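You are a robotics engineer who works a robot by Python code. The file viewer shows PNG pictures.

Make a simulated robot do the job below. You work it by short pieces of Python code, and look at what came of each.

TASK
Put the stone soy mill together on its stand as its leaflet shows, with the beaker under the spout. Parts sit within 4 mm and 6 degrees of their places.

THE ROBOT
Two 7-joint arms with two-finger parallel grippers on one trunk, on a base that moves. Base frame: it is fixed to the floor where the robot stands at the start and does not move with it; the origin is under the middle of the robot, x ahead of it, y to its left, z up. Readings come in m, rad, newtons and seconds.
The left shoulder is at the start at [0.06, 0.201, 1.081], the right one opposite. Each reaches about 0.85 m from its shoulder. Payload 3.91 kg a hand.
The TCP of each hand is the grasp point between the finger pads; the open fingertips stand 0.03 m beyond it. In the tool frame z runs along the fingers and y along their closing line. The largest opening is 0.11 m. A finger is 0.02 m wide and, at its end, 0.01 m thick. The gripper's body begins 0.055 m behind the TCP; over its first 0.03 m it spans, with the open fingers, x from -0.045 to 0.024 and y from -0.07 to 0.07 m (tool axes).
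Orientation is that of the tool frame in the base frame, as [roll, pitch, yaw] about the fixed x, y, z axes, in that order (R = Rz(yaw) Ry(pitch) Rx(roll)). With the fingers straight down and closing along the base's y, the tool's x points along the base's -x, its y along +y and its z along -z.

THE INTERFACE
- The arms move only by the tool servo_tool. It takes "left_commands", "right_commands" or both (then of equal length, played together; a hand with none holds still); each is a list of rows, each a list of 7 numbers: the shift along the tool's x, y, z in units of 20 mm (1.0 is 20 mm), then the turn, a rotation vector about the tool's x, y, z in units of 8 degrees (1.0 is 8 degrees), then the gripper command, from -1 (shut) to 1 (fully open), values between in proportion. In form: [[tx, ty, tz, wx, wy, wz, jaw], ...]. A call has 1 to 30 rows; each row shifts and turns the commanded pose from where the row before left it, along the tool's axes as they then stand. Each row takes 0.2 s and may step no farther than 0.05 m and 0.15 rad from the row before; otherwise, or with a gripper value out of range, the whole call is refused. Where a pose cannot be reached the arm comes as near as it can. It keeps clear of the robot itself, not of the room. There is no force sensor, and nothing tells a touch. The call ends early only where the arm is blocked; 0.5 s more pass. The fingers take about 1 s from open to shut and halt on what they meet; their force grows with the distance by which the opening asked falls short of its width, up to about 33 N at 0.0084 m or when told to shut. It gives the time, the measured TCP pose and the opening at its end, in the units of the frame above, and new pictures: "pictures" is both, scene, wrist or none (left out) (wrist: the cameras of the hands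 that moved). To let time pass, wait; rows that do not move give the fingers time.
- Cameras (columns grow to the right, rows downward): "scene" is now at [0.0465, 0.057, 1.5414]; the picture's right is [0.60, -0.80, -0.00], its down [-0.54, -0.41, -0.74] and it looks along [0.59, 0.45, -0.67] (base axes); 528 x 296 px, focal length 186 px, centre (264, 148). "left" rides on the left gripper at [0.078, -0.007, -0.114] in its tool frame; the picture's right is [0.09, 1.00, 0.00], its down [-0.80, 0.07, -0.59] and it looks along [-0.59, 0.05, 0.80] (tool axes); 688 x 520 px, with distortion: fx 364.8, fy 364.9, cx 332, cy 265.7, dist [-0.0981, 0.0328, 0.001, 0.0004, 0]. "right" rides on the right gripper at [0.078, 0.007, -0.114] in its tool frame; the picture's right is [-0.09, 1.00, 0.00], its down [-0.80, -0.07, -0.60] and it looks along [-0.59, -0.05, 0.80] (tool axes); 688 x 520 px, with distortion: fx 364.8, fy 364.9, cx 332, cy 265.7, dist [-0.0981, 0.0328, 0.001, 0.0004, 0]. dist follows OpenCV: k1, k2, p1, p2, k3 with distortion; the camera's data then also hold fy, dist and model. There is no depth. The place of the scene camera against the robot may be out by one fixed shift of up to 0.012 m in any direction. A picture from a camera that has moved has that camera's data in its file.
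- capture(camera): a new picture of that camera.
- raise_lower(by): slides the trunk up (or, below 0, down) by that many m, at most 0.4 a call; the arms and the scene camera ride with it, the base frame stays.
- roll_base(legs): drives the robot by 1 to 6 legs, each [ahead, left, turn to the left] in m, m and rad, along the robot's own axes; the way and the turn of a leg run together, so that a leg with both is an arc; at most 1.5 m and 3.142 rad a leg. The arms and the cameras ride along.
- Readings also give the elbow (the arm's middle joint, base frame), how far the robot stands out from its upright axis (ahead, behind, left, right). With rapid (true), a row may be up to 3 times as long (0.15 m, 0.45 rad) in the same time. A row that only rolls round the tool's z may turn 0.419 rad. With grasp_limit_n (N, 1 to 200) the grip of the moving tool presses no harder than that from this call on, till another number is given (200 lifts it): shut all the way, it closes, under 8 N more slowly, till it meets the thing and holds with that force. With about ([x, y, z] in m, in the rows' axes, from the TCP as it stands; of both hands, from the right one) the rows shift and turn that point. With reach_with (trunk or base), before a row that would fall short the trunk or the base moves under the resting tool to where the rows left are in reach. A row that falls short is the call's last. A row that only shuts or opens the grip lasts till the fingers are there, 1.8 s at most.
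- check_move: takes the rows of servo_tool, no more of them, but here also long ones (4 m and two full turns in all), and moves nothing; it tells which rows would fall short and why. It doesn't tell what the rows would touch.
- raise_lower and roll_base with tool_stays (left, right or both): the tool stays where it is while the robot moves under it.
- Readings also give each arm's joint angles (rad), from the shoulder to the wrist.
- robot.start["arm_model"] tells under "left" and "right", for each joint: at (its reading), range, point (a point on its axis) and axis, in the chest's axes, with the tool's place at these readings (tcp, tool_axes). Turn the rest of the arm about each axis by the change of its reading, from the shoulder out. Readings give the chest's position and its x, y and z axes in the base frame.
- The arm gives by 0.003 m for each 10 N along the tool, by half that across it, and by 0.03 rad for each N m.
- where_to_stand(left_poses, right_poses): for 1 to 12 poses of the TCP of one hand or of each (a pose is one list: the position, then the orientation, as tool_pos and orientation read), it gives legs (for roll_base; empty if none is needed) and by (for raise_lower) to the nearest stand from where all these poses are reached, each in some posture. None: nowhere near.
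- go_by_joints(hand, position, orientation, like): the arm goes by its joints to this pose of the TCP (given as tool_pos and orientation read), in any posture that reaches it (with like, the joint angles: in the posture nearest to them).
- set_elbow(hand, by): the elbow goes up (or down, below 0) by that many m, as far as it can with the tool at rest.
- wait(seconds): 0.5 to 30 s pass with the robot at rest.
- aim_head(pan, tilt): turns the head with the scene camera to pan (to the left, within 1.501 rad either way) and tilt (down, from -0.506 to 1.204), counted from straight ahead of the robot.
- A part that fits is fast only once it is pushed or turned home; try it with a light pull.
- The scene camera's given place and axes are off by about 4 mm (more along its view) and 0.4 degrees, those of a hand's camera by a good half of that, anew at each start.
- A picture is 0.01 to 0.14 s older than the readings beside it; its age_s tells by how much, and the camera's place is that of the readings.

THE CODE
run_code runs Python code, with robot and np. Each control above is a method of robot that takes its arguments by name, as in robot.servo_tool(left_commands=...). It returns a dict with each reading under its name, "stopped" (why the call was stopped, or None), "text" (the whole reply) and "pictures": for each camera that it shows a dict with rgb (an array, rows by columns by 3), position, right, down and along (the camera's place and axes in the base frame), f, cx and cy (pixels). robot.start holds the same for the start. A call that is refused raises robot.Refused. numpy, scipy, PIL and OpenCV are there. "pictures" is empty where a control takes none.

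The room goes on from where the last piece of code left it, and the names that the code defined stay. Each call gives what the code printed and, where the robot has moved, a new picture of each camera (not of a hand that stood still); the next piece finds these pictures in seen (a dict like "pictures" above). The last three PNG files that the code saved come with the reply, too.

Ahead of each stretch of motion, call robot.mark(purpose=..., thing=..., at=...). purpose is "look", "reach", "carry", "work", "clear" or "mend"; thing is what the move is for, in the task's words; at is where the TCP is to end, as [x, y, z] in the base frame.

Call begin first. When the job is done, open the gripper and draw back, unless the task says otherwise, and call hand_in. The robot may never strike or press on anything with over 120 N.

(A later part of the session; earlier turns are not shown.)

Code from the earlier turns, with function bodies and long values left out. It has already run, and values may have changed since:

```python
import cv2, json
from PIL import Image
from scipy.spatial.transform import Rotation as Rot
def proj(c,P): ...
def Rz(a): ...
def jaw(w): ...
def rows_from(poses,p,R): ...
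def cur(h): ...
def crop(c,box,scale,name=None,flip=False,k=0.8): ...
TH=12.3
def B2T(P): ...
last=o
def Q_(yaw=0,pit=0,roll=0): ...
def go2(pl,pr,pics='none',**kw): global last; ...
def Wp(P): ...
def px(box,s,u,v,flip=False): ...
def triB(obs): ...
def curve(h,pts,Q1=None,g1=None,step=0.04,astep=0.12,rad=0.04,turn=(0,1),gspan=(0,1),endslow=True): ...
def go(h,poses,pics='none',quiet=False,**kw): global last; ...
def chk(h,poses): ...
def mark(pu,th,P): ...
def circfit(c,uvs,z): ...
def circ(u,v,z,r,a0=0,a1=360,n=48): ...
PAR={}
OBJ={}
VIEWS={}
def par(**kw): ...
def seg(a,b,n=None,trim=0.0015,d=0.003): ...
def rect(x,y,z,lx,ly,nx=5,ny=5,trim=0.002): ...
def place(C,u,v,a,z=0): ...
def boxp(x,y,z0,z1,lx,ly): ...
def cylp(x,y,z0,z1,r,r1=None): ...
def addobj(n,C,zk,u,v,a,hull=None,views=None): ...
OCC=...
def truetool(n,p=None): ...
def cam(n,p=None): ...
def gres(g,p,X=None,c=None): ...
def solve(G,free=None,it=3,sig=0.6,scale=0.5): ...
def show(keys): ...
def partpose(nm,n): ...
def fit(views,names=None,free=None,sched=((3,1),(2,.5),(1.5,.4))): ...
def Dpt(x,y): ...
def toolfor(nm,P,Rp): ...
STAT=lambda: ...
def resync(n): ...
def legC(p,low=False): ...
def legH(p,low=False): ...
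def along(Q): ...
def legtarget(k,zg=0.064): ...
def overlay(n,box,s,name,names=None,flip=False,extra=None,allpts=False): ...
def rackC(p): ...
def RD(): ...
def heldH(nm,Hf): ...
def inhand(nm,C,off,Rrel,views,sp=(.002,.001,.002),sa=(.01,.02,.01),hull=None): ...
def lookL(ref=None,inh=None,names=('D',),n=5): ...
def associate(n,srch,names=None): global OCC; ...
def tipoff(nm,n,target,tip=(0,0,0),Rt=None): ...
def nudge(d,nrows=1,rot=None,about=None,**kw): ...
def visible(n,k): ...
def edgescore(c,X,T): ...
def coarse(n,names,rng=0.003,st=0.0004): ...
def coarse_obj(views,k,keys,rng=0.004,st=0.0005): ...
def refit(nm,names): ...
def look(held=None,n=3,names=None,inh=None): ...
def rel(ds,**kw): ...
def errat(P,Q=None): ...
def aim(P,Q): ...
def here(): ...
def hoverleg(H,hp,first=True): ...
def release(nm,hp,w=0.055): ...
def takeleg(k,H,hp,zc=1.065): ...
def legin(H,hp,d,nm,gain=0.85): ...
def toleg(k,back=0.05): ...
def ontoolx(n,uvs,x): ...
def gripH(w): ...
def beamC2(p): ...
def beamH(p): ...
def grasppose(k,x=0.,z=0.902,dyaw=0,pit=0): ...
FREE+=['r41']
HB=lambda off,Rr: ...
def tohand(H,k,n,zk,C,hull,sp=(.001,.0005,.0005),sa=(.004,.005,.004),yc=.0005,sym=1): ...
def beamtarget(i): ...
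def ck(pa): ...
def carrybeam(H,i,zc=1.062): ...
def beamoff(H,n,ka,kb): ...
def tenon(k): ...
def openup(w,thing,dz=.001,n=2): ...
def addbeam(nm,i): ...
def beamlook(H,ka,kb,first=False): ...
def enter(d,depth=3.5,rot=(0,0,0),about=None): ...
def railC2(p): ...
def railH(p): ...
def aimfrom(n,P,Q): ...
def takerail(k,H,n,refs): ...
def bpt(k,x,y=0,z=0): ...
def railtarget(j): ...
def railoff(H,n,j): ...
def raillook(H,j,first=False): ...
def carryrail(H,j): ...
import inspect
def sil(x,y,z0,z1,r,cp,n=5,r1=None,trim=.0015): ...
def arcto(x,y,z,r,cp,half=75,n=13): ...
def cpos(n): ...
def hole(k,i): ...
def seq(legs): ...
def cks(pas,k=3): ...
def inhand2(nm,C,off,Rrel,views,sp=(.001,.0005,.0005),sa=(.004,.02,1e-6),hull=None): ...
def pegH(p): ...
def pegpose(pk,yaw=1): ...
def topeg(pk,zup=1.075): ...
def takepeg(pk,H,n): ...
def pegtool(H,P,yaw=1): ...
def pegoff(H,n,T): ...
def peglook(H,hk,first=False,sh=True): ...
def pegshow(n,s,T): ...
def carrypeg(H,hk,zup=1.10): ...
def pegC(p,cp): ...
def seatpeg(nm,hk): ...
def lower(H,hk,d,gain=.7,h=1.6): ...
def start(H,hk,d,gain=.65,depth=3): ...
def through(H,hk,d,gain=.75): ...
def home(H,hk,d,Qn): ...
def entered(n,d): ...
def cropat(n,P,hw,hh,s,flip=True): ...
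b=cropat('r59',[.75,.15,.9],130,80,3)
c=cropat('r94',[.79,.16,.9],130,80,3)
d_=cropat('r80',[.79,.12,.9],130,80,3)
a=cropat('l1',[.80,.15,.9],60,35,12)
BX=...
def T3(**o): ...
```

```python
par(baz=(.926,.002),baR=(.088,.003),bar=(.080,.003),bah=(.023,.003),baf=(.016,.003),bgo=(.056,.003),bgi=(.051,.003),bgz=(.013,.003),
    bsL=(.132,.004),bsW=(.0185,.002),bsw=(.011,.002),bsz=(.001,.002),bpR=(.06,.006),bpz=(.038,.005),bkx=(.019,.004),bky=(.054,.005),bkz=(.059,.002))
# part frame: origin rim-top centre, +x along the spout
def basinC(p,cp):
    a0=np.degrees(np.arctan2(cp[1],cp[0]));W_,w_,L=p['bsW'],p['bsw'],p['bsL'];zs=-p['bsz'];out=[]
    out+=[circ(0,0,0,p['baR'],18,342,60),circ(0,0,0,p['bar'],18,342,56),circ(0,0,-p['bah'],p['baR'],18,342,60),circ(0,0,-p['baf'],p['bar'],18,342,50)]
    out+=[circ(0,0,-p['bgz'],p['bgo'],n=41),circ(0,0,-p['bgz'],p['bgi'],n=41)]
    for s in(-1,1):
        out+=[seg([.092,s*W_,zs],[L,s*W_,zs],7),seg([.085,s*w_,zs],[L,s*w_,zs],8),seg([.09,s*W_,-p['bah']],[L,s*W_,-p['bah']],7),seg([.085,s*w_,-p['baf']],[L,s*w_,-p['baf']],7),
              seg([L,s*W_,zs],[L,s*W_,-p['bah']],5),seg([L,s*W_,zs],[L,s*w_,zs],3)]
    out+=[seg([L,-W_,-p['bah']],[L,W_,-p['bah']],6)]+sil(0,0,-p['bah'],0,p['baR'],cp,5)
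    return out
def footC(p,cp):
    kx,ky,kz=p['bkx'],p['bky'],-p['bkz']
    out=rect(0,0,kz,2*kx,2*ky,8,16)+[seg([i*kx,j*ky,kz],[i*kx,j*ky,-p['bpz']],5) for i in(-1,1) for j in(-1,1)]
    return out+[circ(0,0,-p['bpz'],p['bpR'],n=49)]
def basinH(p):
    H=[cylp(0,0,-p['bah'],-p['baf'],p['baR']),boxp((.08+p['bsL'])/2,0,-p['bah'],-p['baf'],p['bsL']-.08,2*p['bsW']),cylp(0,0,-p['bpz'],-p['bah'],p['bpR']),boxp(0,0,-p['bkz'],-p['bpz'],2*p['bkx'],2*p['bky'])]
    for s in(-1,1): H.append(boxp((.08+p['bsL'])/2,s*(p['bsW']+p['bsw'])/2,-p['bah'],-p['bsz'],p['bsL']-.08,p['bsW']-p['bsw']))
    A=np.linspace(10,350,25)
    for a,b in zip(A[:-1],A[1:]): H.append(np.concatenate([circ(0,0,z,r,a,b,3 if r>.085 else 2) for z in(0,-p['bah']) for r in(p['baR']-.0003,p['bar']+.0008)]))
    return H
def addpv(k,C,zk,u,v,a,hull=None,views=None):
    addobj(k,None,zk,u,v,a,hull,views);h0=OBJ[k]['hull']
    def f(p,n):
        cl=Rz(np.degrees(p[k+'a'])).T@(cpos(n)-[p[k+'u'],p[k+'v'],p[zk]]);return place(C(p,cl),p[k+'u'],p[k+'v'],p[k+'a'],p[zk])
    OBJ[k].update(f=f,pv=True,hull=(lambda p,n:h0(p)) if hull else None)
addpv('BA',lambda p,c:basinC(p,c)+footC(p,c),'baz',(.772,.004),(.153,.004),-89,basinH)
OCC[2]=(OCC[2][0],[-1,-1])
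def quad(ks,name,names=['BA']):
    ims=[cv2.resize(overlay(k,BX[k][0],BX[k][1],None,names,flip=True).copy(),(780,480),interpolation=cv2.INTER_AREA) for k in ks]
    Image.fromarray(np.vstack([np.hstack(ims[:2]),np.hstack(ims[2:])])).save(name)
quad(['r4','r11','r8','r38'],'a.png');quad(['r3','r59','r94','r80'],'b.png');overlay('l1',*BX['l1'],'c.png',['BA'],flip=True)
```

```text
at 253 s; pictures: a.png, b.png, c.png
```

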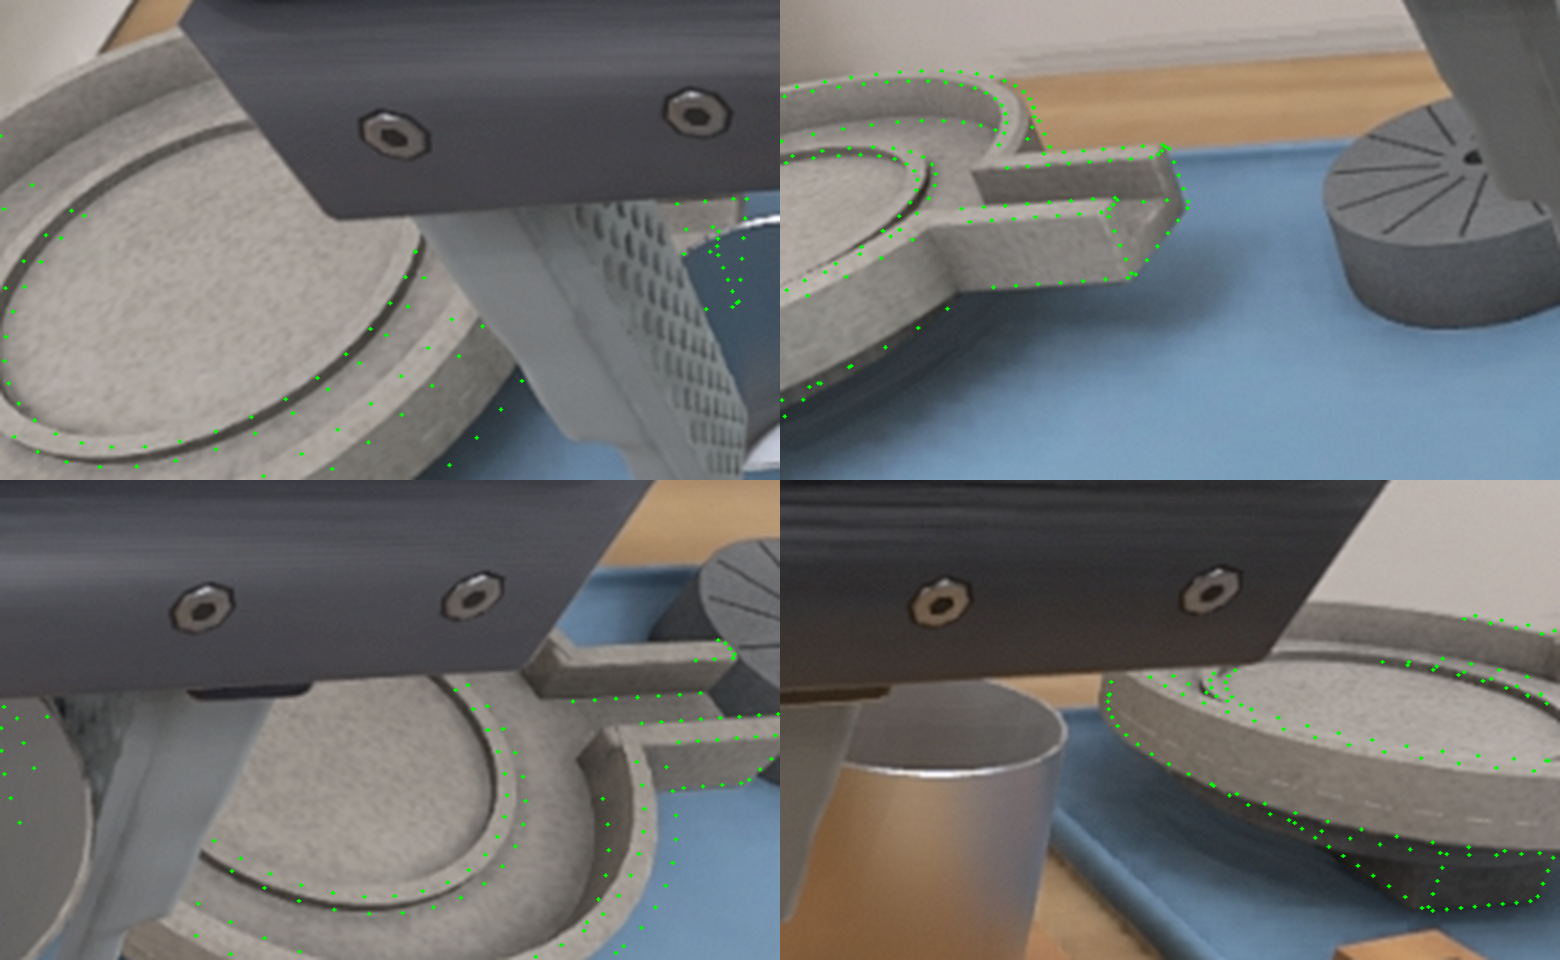

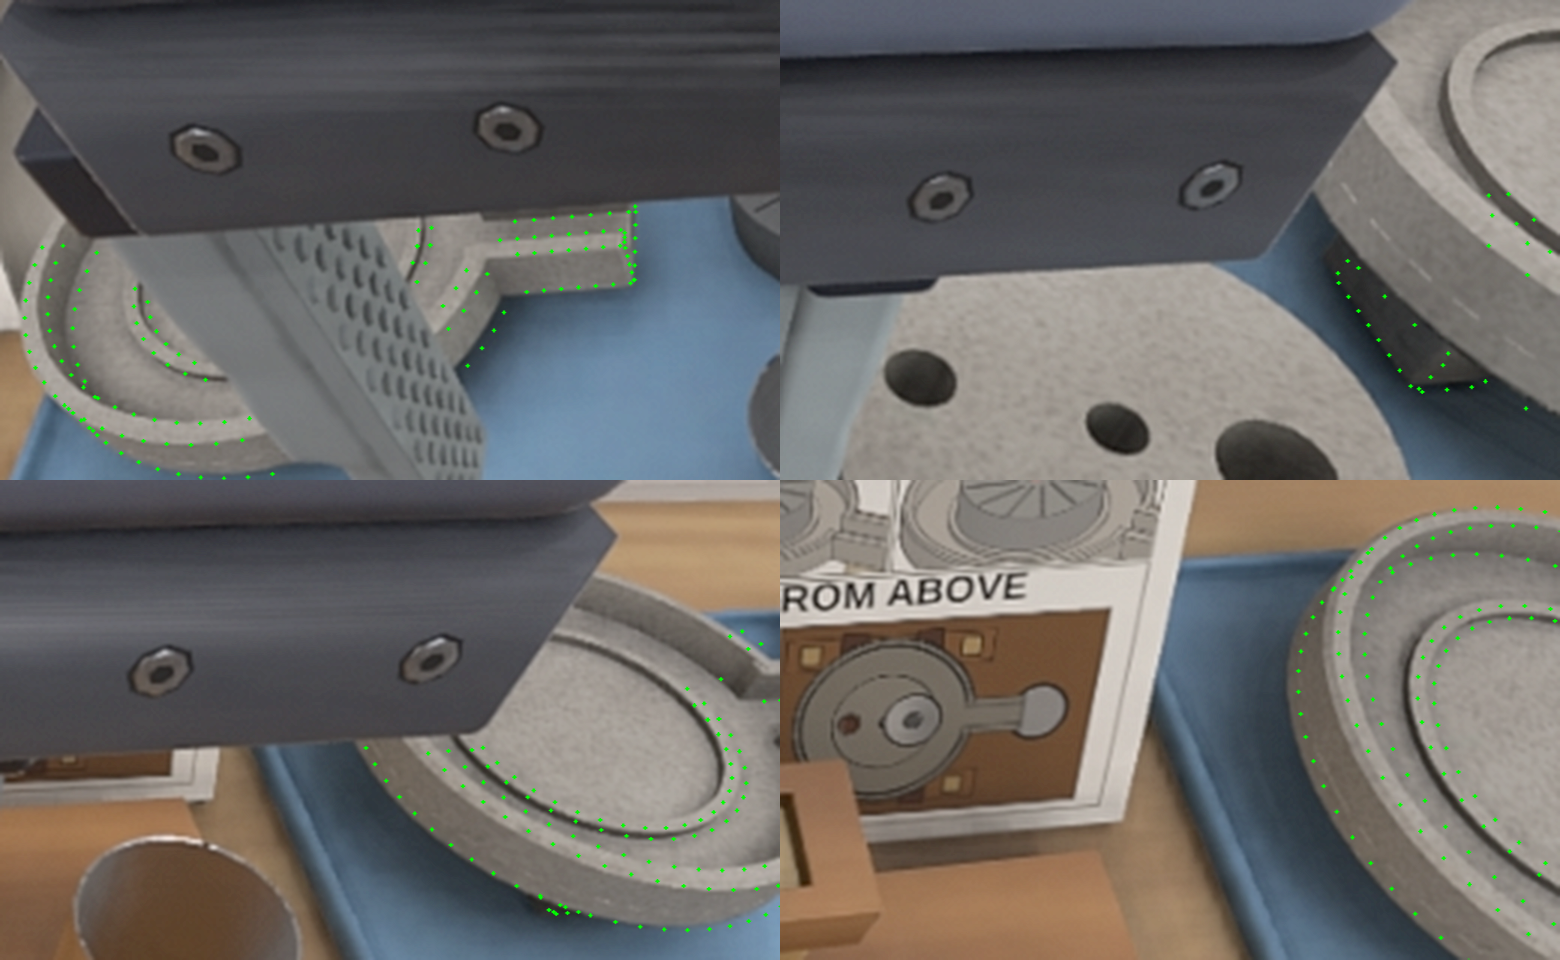

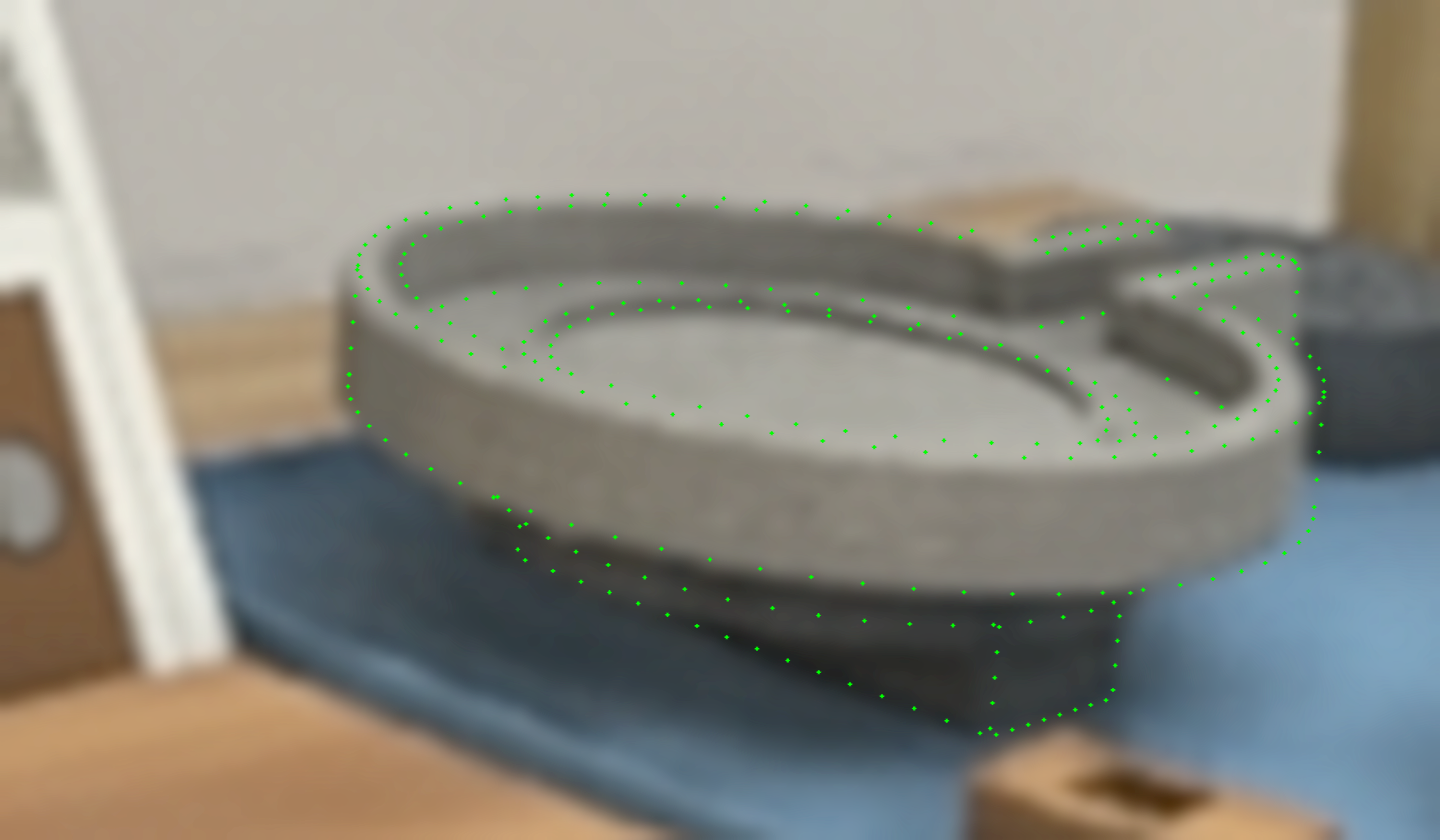

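```python
PAR.update(BAv=.1553,BAu=.7733,baz=.9245,bah=.0215,baf=.0145,bgz=.0110,bsL=.1345,bsz=0.,bkx=.0205,bkz=.057,bpz=.037,bpR=.061,bgo=.056,bgi=.0515,BAa=np.radians(-89.5))
bk=['baz','baR','bar','bah','baf','bgo','bgi','bgz','bsL','bsW','bsw','bsz','bpR','bpz','bkx','bky','bkz','BAu','BAv','BAa']
bv=['r3','r11','r38','r39','r59','r60','r61','r80','r81','r87','r94','r97','l1','r5','r8']
print({k:(VIEWS[k]['use'],len(VIEWS[k]['held'])) for k in bv})
import time;t0=time.time()
G=fit(bv,['BA'],lambda k:k in bk,((3,1),(2,.6),(1.5,.4)));show(bk);print(time.time()-t0,{g[0]:len(g[2]) for g in G})
quad(['r5','r11','r8','r38'],'a.png');quad(['r3','r59','r94','r80'],'b.png');overlay('l1',*BX['l1'],'c.png',['BA'],flip=True)
```

```text
{'r3': (None, 0), 'r11': (None, 0), 'r38': (None, 2), 'r39': (None, 2), 'r59': (None, 0), 'r60': (None, 0), 'r61': (None, 1), 'r80': (None, 2), 'r81': (None, 2), 'r87': (None, 2), 'r94': (None, 2), 'r97': (None, 2), 'l1': (None, 0), 'r5': (None, 0), 'r8': (None, 1)}
fit (1203, np.float64(0.25961149192283434)) {'BA': 1203}
baz=924.27±0.06  baR=87.83±0.05  bar=79.39±0.08  bah=20.91±0.08  baf=13.21±0.16  bgo=55.50±0.10  bgi=51.24±0.11  bgz=9.74±0.12  bsL=134.93±0.12  bsW=18.90±0.13  bsw=11.26±0.10  bsz=-1.12±0.14  bpR=67.35±3.83  bpz=29.60±1.71  bkx=21.62±0.37  bky=56.49±0.34  bkz=56.48±0.33  BAu=773.56±0.05  BAv=156.37±0.05  BAa=-90.21±0.06
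12.945842981338501 {'r3': 80, 'r11': 124, 'r38': 76, 'r39': 63, 'r59': 16, 'r61': 51, 'r80': 99, 'r81': 93, 'r87': 34, 'r94': 79, 'r97': 48, 'l1': 230, 'r5': 98, 'r8': 112}
at 253 s; pictures: a.png, b.png, c.png
```

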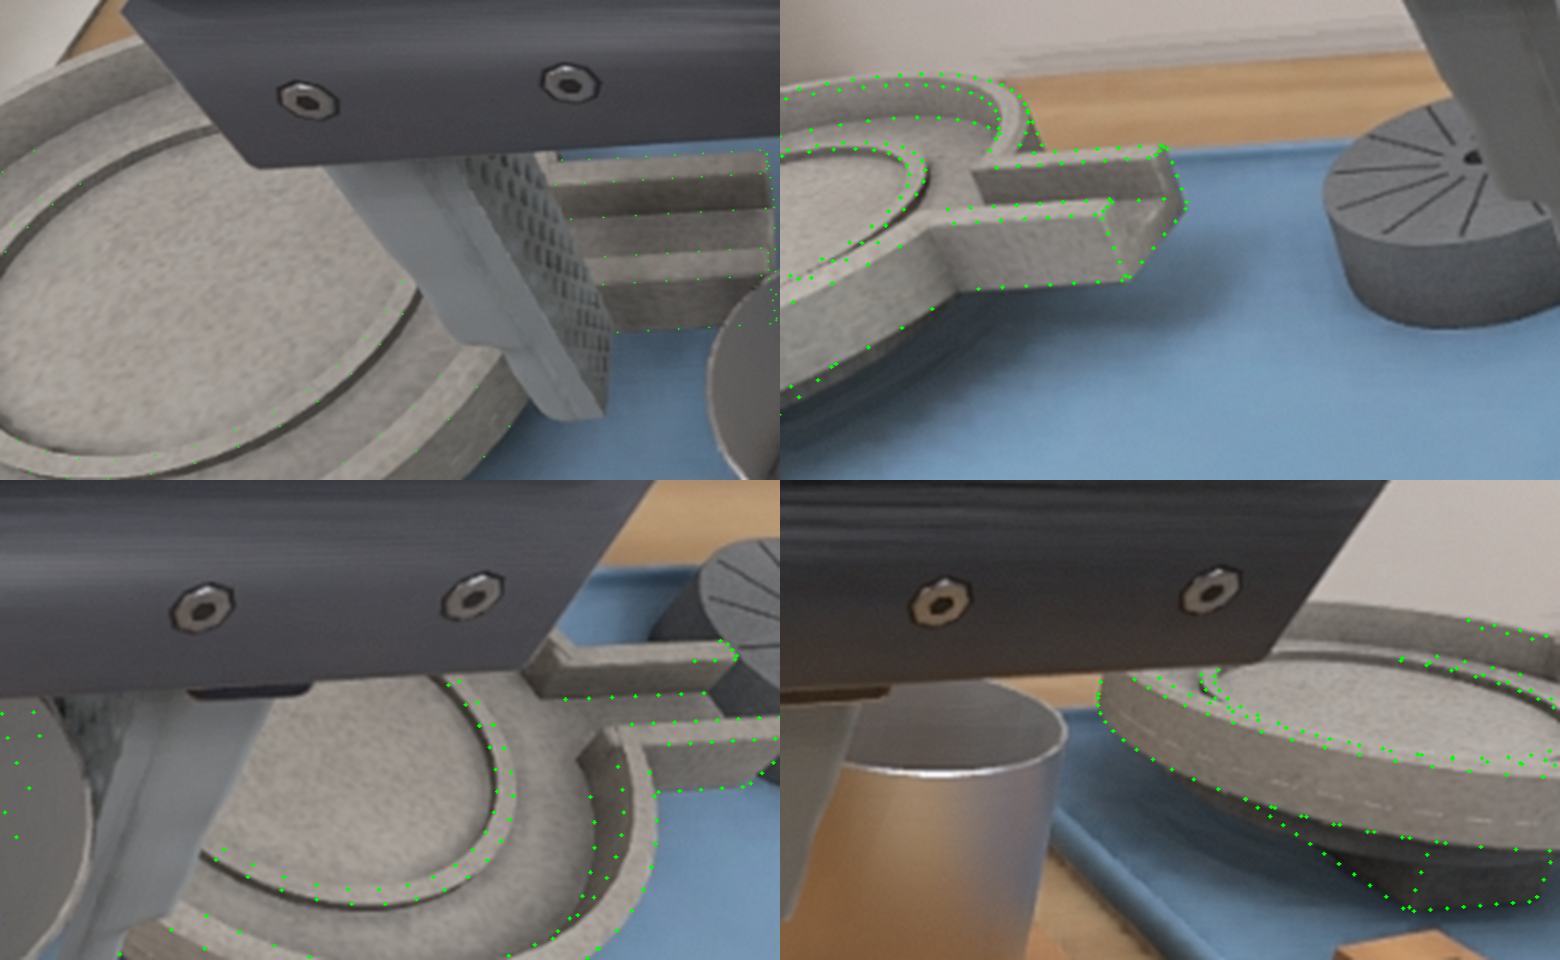

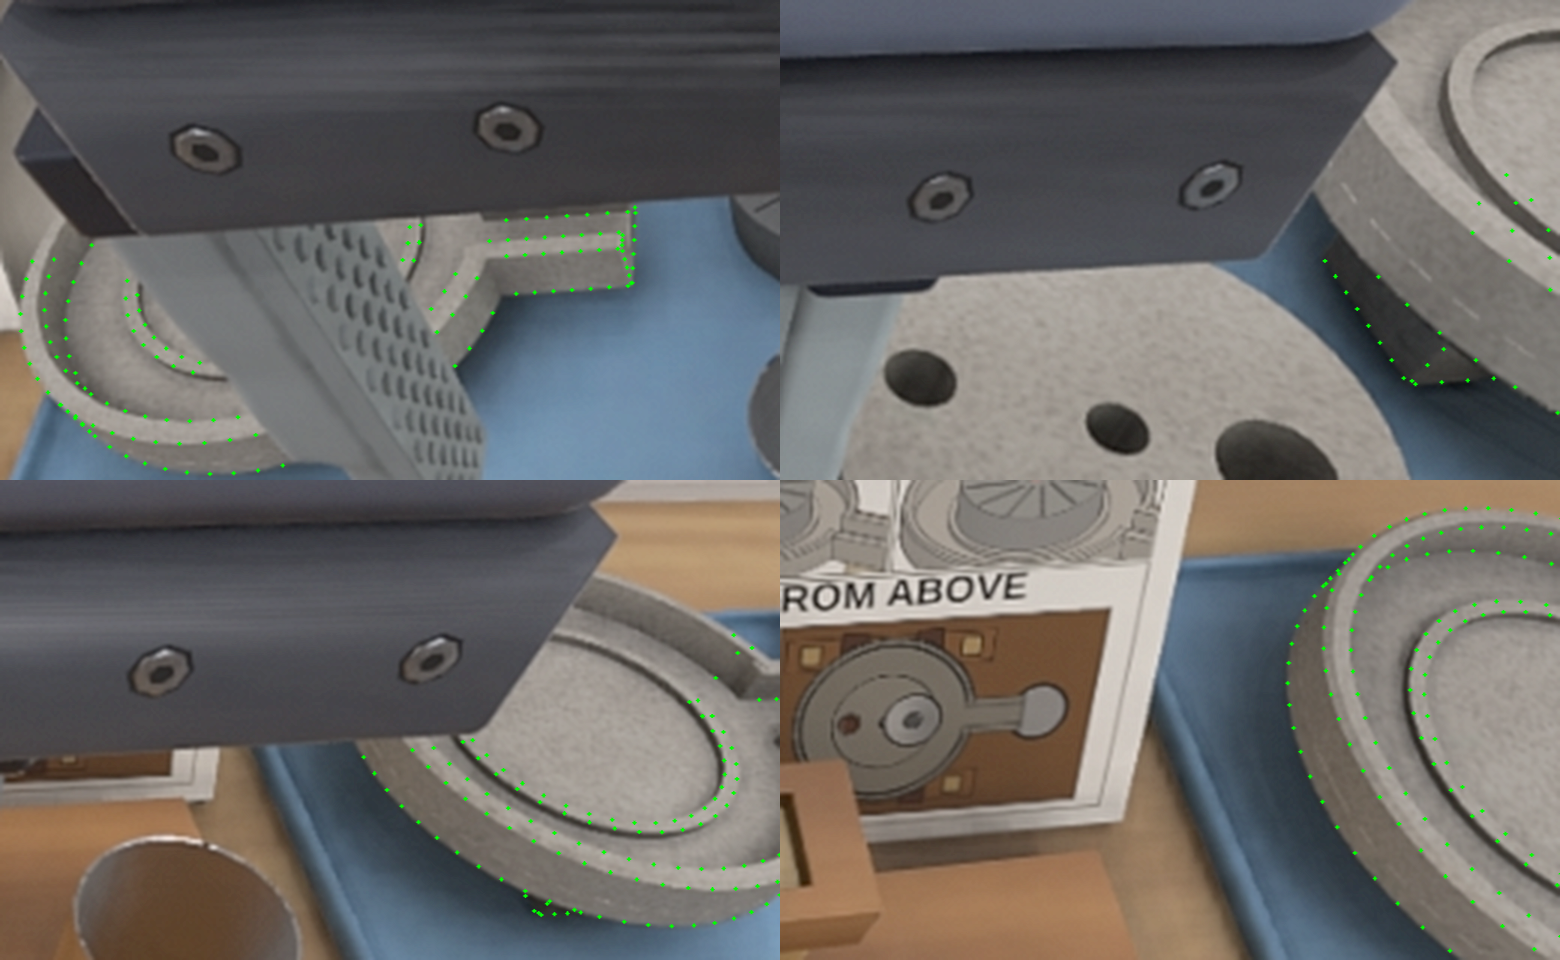

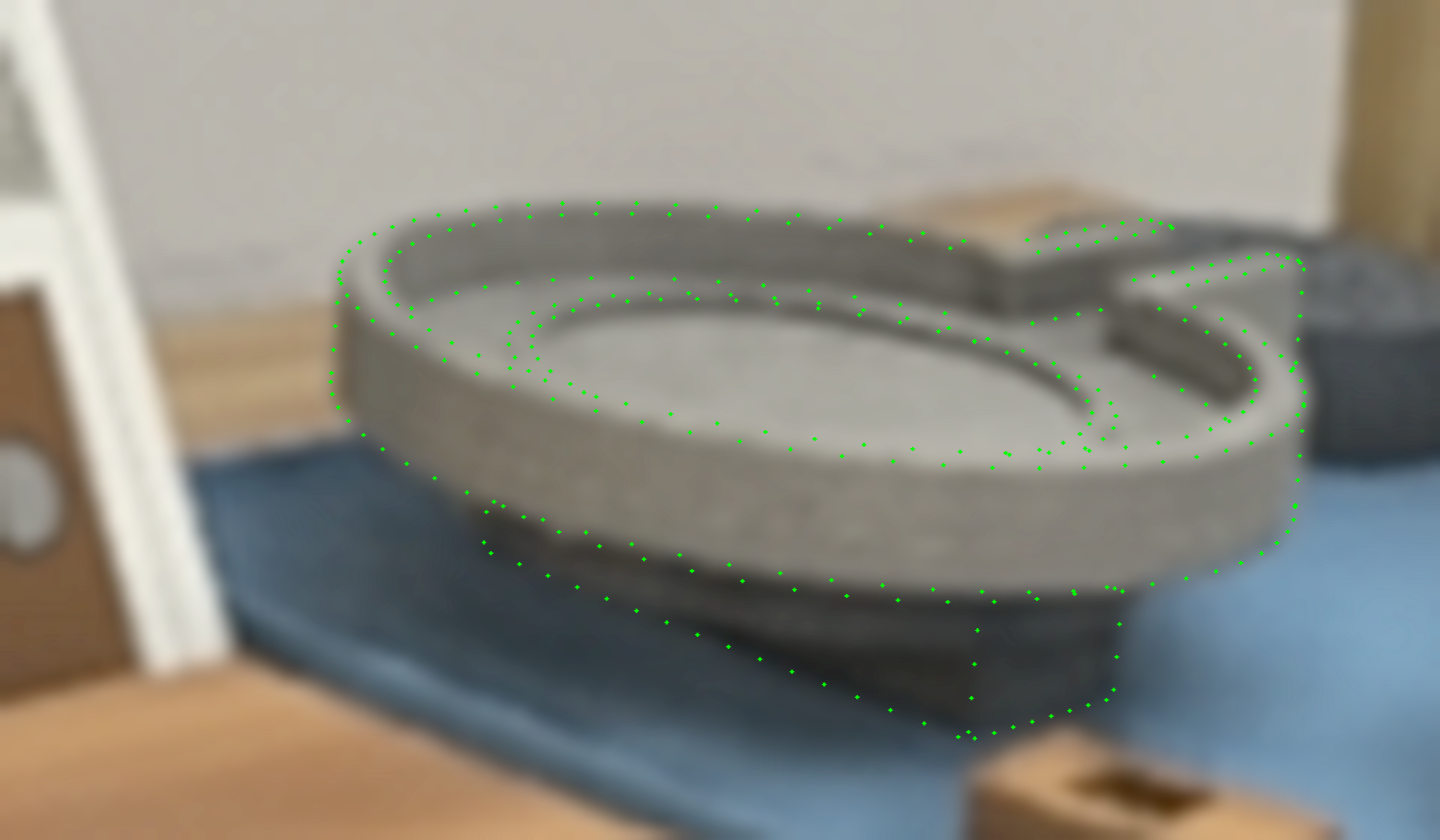

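```python
par(bpR=(.0605,.002),bpz=(.0405,.002))
G=fit(['l1','r38','r39','r59','s15'],['BA'],lambda k:k in('bpR','bpz','bkx','bky'),((1.5,.4),(1.2,.3)));show(['bpR','bpz','bkx','bky','bkz'])
a=overlay('l1',(214,148,274,178),24,None,['BA'],flip=False)[::-1,::-1]
bx=(0,225,120,285);b=overlay('r38',bx,12,None,['BA'],flip=True)
Image.fromarray(np.vstack([np.clip(a*1.6,0,255).astype(np.uint8),np.clip(b*1.6,0,255).astype(np.uint8)])).save('a.png')
print({k:round(v,4) for k,v in PAR.items() if k[0]=='b' and len(k)<=3},last['stands out'])
def rimpose(phi,dz=.0012,pit=0):
    Q=Q_(phi+90,pit);r=(PAR['baR']+PAR['bar'])/2-.0003;P=np.array([PAR['BAu'],PAR['BAv'],PAR['baz']-PAR['baf']+dz+.03])+Rz(phi)@[r,0,0]
    return P-B2T(Q@[0,.0005,0]),Q
g,Q=rimpose(-117);print(g);p0=here();t=g+[.6578-.7736,.5145-.1564,.15]
pas=seq([([[p0[0],p0[1],1.08],[g[0],g[1],1.06],g],Q,dict(rad=[.025,.07])),([[g[0],g[1],1.11],[t[0],t[1],1.11],t],Q,dict(rad=[.08,.01]))]);print(cks(pas,2))
```

```text
fit (545, np.float64(0.271801642222553)) {'BA': 545}
bpR=61.65±0.83  bpz=39.55±0.45  bkx=21.70±0.20  bky=57.30±0.24  bkz=56.48±0.33
{'bL': np.float64(0.1936), 'bW': np.float64(0.0319), 'bS': np.float64(0.019), 'bh': np.float64(0.0047), 'bz': np.float64(0.887), 'bH': np.float64(0.0194), 'baz': np.float64(0.9243), 'baR': np.float64(0.0878), 'bar': np.float64(0.0794), 'bah': np.float64(0.0209), 'baf': np.float64(0.0132), 'bgo': np.float64(0.0555), 'bgi': np.float64(0.0512), 'bgz': np.float64(0.0097), 'bsL': np.float64(0.1349), 'bsW': np.float64(0.0189), 'bsw': np.float64(0.0113), 'bsz': np.float64(-0.0011), 'bpR': np.float64(0.0616), 'bpz': np.float64(0.0396), 'bkx': np.float64(0.0217), 'bky': np.float64(0.0573), 'bkz': np.float64(0.0565)} [0.635, 0.287, 0.423, 0.336]
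[0.7355 0.0817 0.9423]
(16, 'every row is in reach')
at 253 s; pictures: scene, a.png
```

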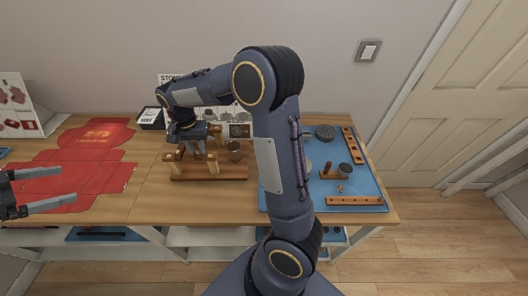

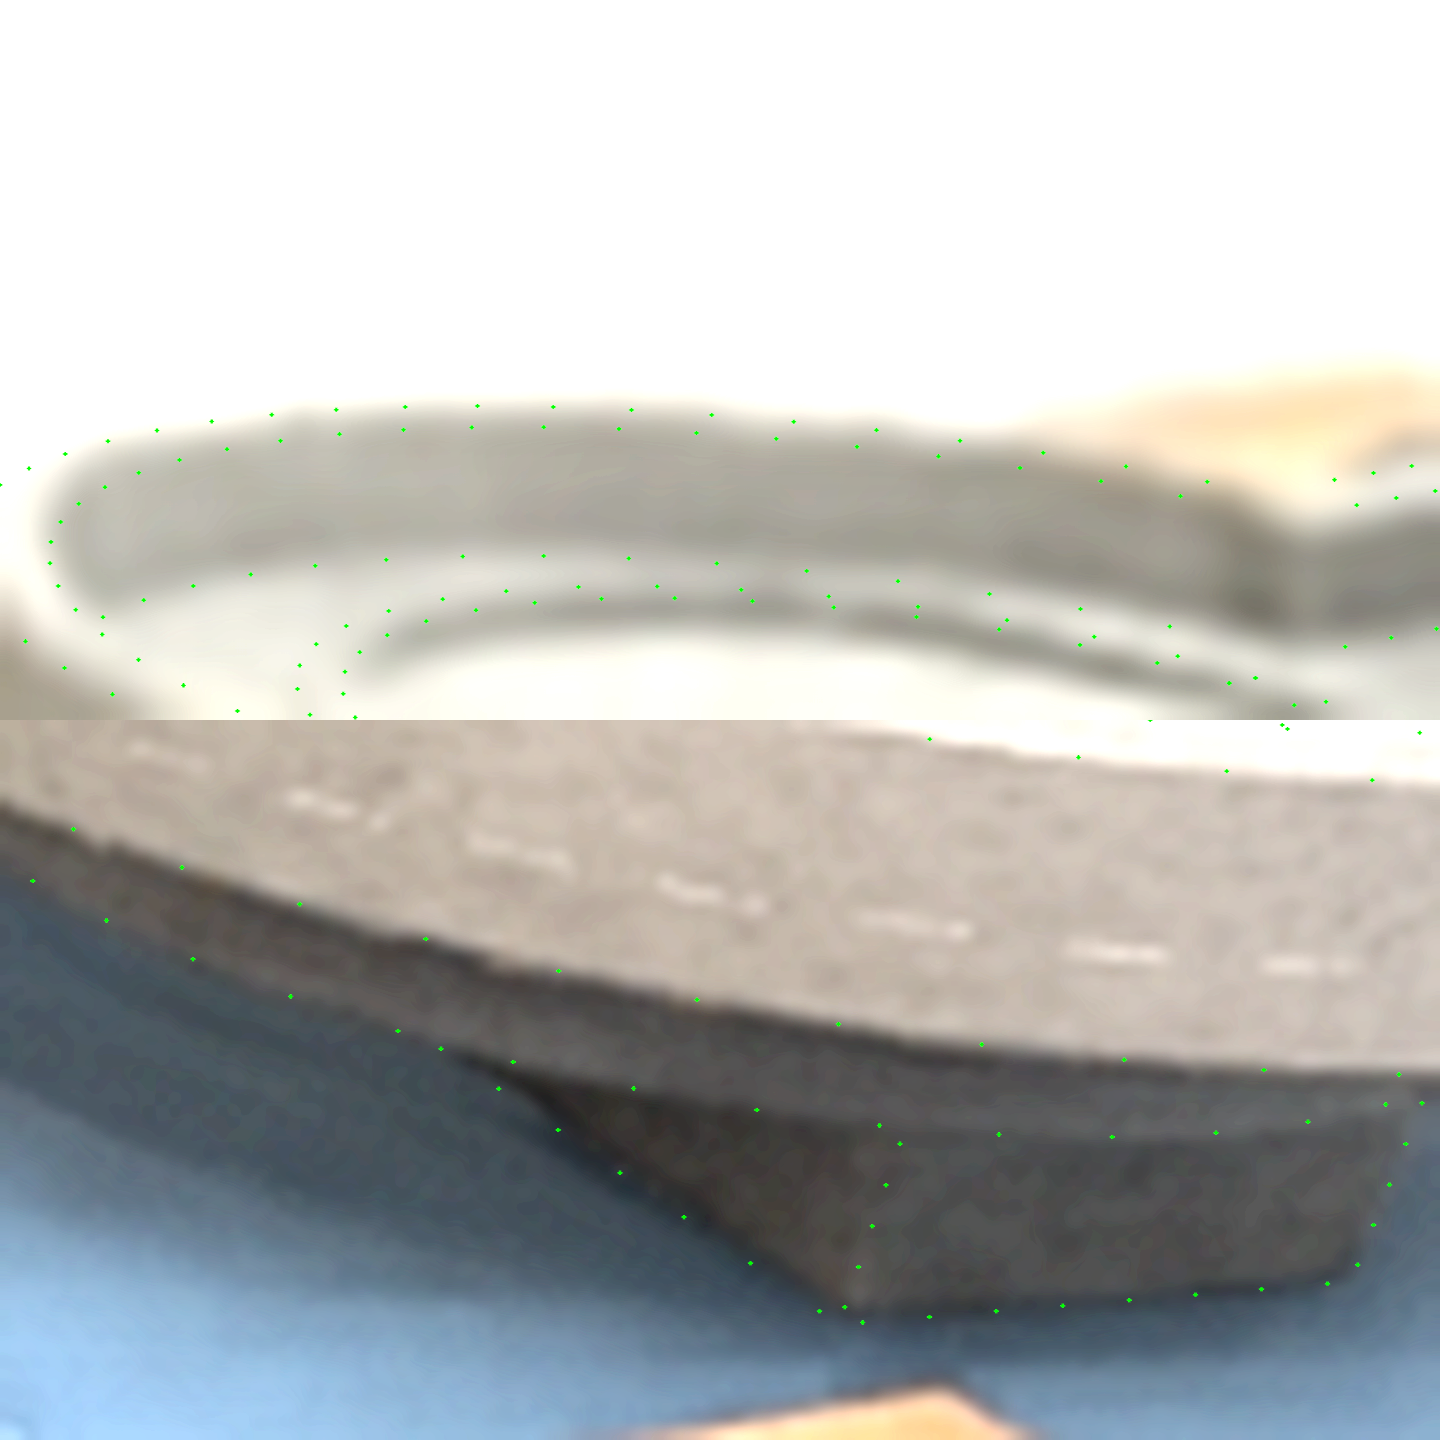

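```python
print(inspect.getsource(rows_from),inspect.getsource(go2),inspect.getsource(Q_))
def basenow():
    x,y,h=last['robot x, y, heading'];p=B2T(np.array([x,y,0]));return p[0],p[1],np.degrees(h)-TH
print(basenow(),last['left_joint angles'])
def tobase(P,Q,b):
    u,v,h=basenow();M=Rz(h-b[2]);return Wp(M@(np.array(P)-[b[0],b[1],0])+[u,v,0]),M@Q
def rimpose(phi,dz=.0012,pit=0,flip=False):
    Q=Q_(phi+(-90 if flip else 90),pit);r=(PAR['baR']+PAR['bar'])/2-.0003;c,s_=np.cos(np.radians(pit)),np.sin(np.radians(abs(pit)))
    P=np.array([PAR['BAu'],PAR['BAv'],PAR['baz']-PAR['baf']+dz+.01*s_])+Rz(phi)@[r,0,0]
    return P-B2T(Q@[0,.0005,.03]),Q
def dry2(Ls,Rs):
    def rows(h,S):
        out=[];p,R=cur(h)
        for q,Q in S: out.append([*(R.T@(q-p)/.02),*(Rot.from_matrix(R.T@Q).as_rotvec()/np.radians(8)),-.6]);p,R=q,Q
        return [[float(x) for x in r] for r in out]
    return robot.check_move(left_commands=rows('left',Ls),right_commands=rows('right',Rs))['text'][:330]
for b in((.08,.257,5),(.08,.257,15),(.08,.2,10),(.08,.15,10)):
  for pl in(30,45):
    gr,Qr=rimpose(-117);gl,Ql=rimpose(63,pit=pl,flip=True);up=np.array([0,0,.16])
    print(b,pl,dry2([(cur('left')[0],cur('left')[1])]+[tobase(gl+z,Ql,b) for z in(up,0*up,up)],[tobase(gr+z,Qr,b) for z in(up,up,0*up,up)]))
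```

```text
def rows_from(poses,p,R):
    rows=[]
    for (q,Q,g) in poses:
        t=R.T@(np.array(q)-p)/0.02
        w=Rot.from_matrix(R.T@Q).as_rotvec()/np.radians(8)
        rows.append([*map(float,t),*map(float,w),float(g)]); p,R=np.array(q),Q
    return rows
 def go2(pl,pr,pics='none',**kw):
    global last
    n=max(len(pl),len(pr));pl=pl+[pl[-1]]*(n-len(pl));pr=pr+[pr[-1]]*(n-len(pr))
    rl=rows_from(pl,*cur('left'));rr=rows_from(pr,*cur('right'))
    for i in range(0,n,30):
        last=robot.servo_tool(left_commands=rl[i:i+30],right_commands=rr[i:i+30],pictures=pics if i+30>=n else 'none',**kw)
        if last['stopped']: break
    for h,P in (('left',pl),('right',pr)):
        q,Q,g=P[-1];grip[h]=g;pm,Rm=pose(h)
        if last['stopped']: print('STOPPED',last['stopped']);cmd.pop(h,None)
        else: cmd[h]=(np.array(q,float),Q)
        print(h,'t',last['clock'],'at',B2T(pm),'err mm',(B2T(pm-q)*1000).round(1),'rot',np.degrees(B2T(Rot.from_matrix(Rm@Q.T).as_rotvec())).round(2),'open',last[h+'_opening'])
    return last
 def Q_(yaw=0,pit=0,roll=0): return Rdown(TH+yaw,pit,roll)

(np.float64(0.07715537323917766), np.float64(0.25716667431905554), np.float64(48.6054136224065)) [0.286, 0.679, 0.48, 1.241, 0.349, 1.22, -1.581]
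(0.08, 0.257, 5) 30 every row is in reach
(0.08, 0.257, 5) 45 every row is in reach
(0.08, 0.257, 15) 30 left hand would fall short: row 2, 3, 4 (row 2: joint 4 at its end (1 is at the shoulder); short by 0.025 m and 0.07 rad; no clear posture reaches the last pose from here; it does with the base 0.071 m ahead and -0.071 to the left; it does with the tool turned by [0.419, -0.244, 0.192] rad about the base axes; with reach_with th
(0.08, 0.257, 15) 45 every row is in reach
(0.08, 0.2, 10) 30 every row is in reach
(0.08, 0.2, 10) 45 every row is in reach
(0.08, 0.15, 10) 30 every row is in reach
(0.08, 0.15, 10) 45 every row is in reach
at 253 s; pictures: scene
```

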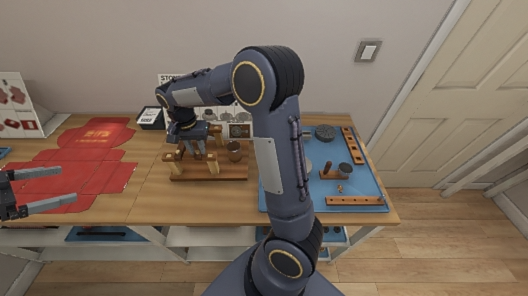

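```python
g,Q=rimpose(-117);gc,Qc=aim(g,Q);p0=here()
pa=curve('right',[[p0[0],p0[1],1.08],[gc[0],gc[1],1.06],gc+[0,0,.035]],Qc,jaw(.021),rad=[.025,.07],astep=.1,step=.04,turn=(.15,.85),gspan=(.2,.6))
if not chk('right',pa): raise Exception('reach')
mark('reach','basin',g);go('right',pa);print(len(pa),last['right_joint angles'])
n=look(names=['BA','UN','BD','HO','FN']);FREE.append(n);overlay(n,(0,0,688,400),2.2,'a.png')
```

```text
right t 257.0 at [0.7332 0.0837 0.9763] err mm [-2.8  2.6 -2.2] rot [0.15 0.01 0.09] open 0.0213
14 [0.585, 0.4, -0.539, 1.478, 0.04, 1.011, 0.246]
fit (185, np.float64(0.3375990628526658)) {'BA': 148, 'BD': 11, 'HO': 9, 'UN': 17}
r100 true [0.7324 0.0829 0.9762] -cmd mm [-3.58  1.82 -2.34] rot [-0.05  0.09  0.04] noise [ 1.4 -0.1  0.6 -1.7 -0.6  0.7]
at 257 s; pictures: scene, right, a.png
```

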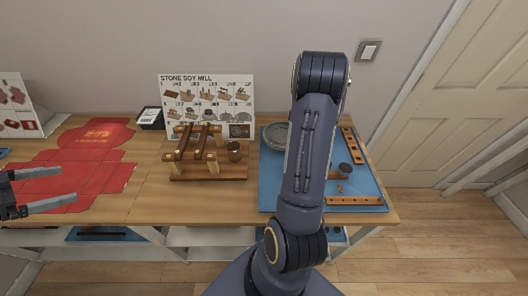

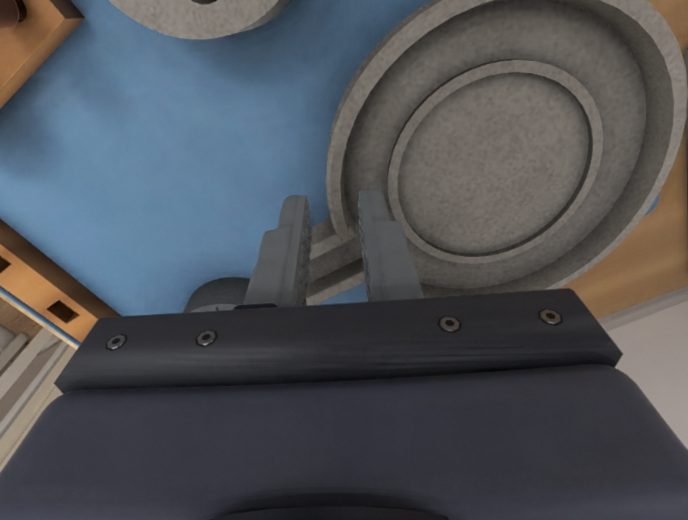

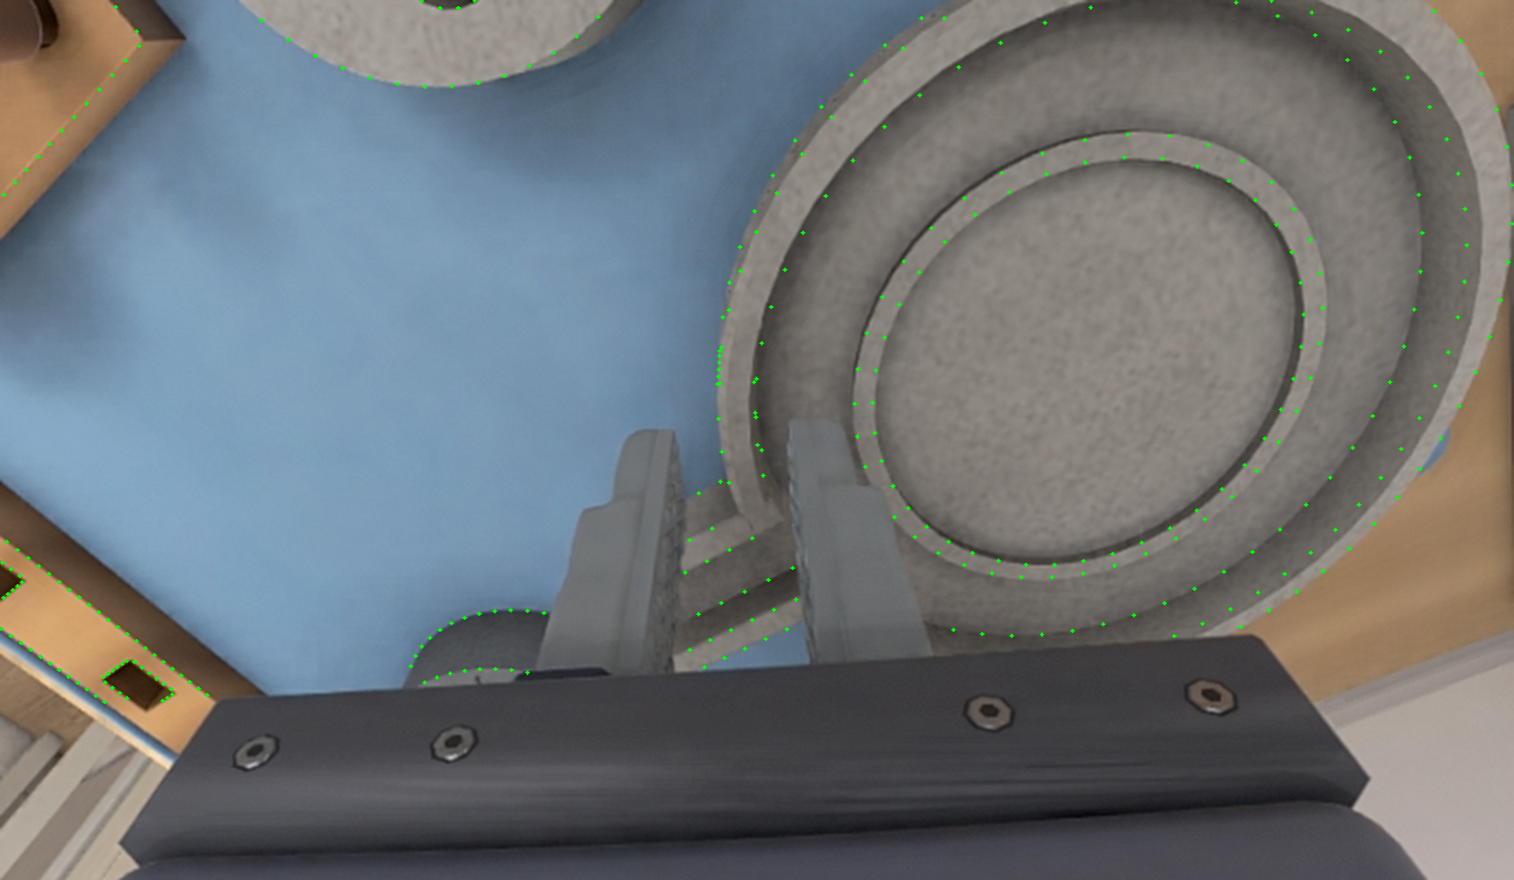

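```python
PAR.update(baz=.9250,baf=.014,bar=.080,bsz=-.0003,bah=.0217,bgz=.0105,bkz=.0572,bpz=.0403)
G=fit(bv+[n],['BA','UN','BD','HO','RK','RK1','RK2','RK3','RK4'],lambda k:k in bk or k.startswith((n+'_','r80_','r81_','r5_','r8_')),((1.5,.5),(1.2,.3)));show(bk)
t,R=truetool(n);print(B2T(t),(B2T(t-cur('right')[0])*1000))
overlay(n,(0,0,688,400),2.2,'a.png')
```

```text
fit (2204, np.float64(0.14880265370297957)) {'BA': 1393, 'BD': 167, 'HO': 80, 'RK': 196, 'UN': 368}
baz=924.32±0.06  baR=87.91±0.06  bar=79.47±0.10  bah=20.89±0.08  baf=13.41±0.15  bgo=55.95±0.06  bgi=50.96±0.06  bgz=9.22±0.08  bsL=134.81±0.13  bsW=18.92±0.13  bsw=11.32±0.09  bsz=-1.04±0.14  bpR=61.58±0.86  bpz=39.66±0.48  bkx=21.35±0.22  bky=57.29±0.22  bkz=57.37±0.22  BAu=773.53±0.08  BAv=156.37±0.06  BAa=-90.26±0.06
[0.7323 0.0828 0.9763] [-3.6839  1.7187 -2.2858]
at 257 s; pictures: a.png
```

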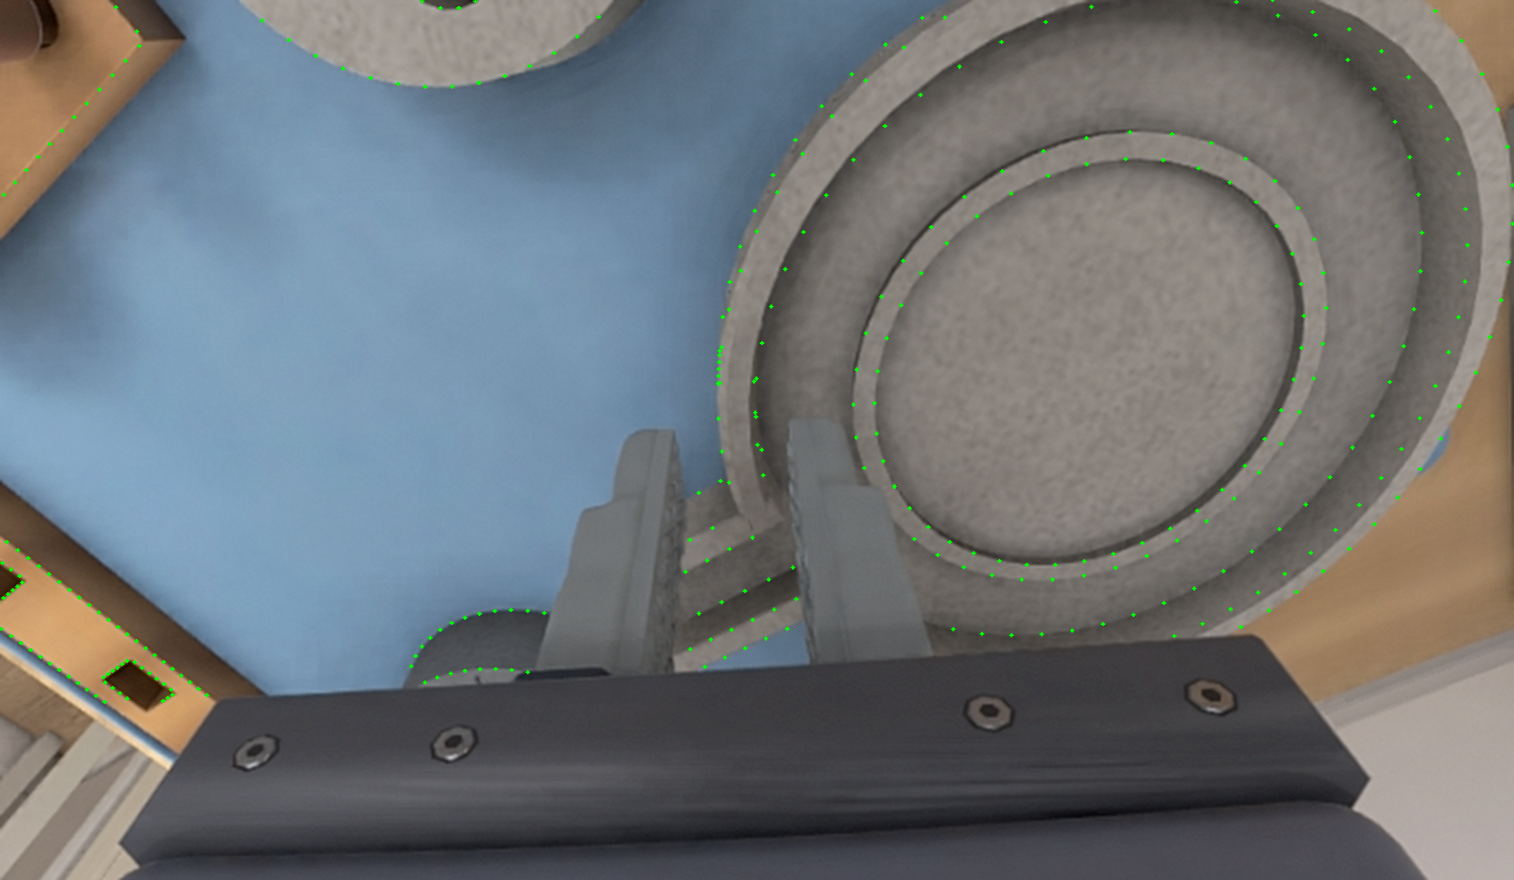

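```python
g,Q=rimpose(-117,dz=.0005);gc,Qc=aimfrom(n,g,Q);p0=here();gc=gc+.15*np.r_[(p0-gc)[:2],0]
pa=curve('right',[gc+[0,0,.02],gc],Qc,step=0.012,rad=.008);go('right',pa+[(pa[-1][0],Qc,-1)])
n=look(names=['BA','UN','BD','HO','RK','RK1','RK2','RK3','RK4']);print(g);overlay(n,(0,0,688,400),2.2,'a.png')
```

```text
right t 258.9 at [0.735  0.0824 0.9435] err mm [-3.6  2.3 -0.2] rot [0.13 0.17 0.44] open 0.0075
fit (72, np.float64(0.4641969333164164)) {'BA': 53, 'RK': 6, 'UN': 13}
r101 true [0.7344 0.0826 0.9433] -cmd mm [-4.23  2.54 -0.35] rot [-0.02  0.08  0.7 ] noise [-0.7 -0.2  0.  -1.2 -0.3  1.6]
[0.7354 0.0816 0.9414]
at 259 s; pictures: scene, right, a.png
```

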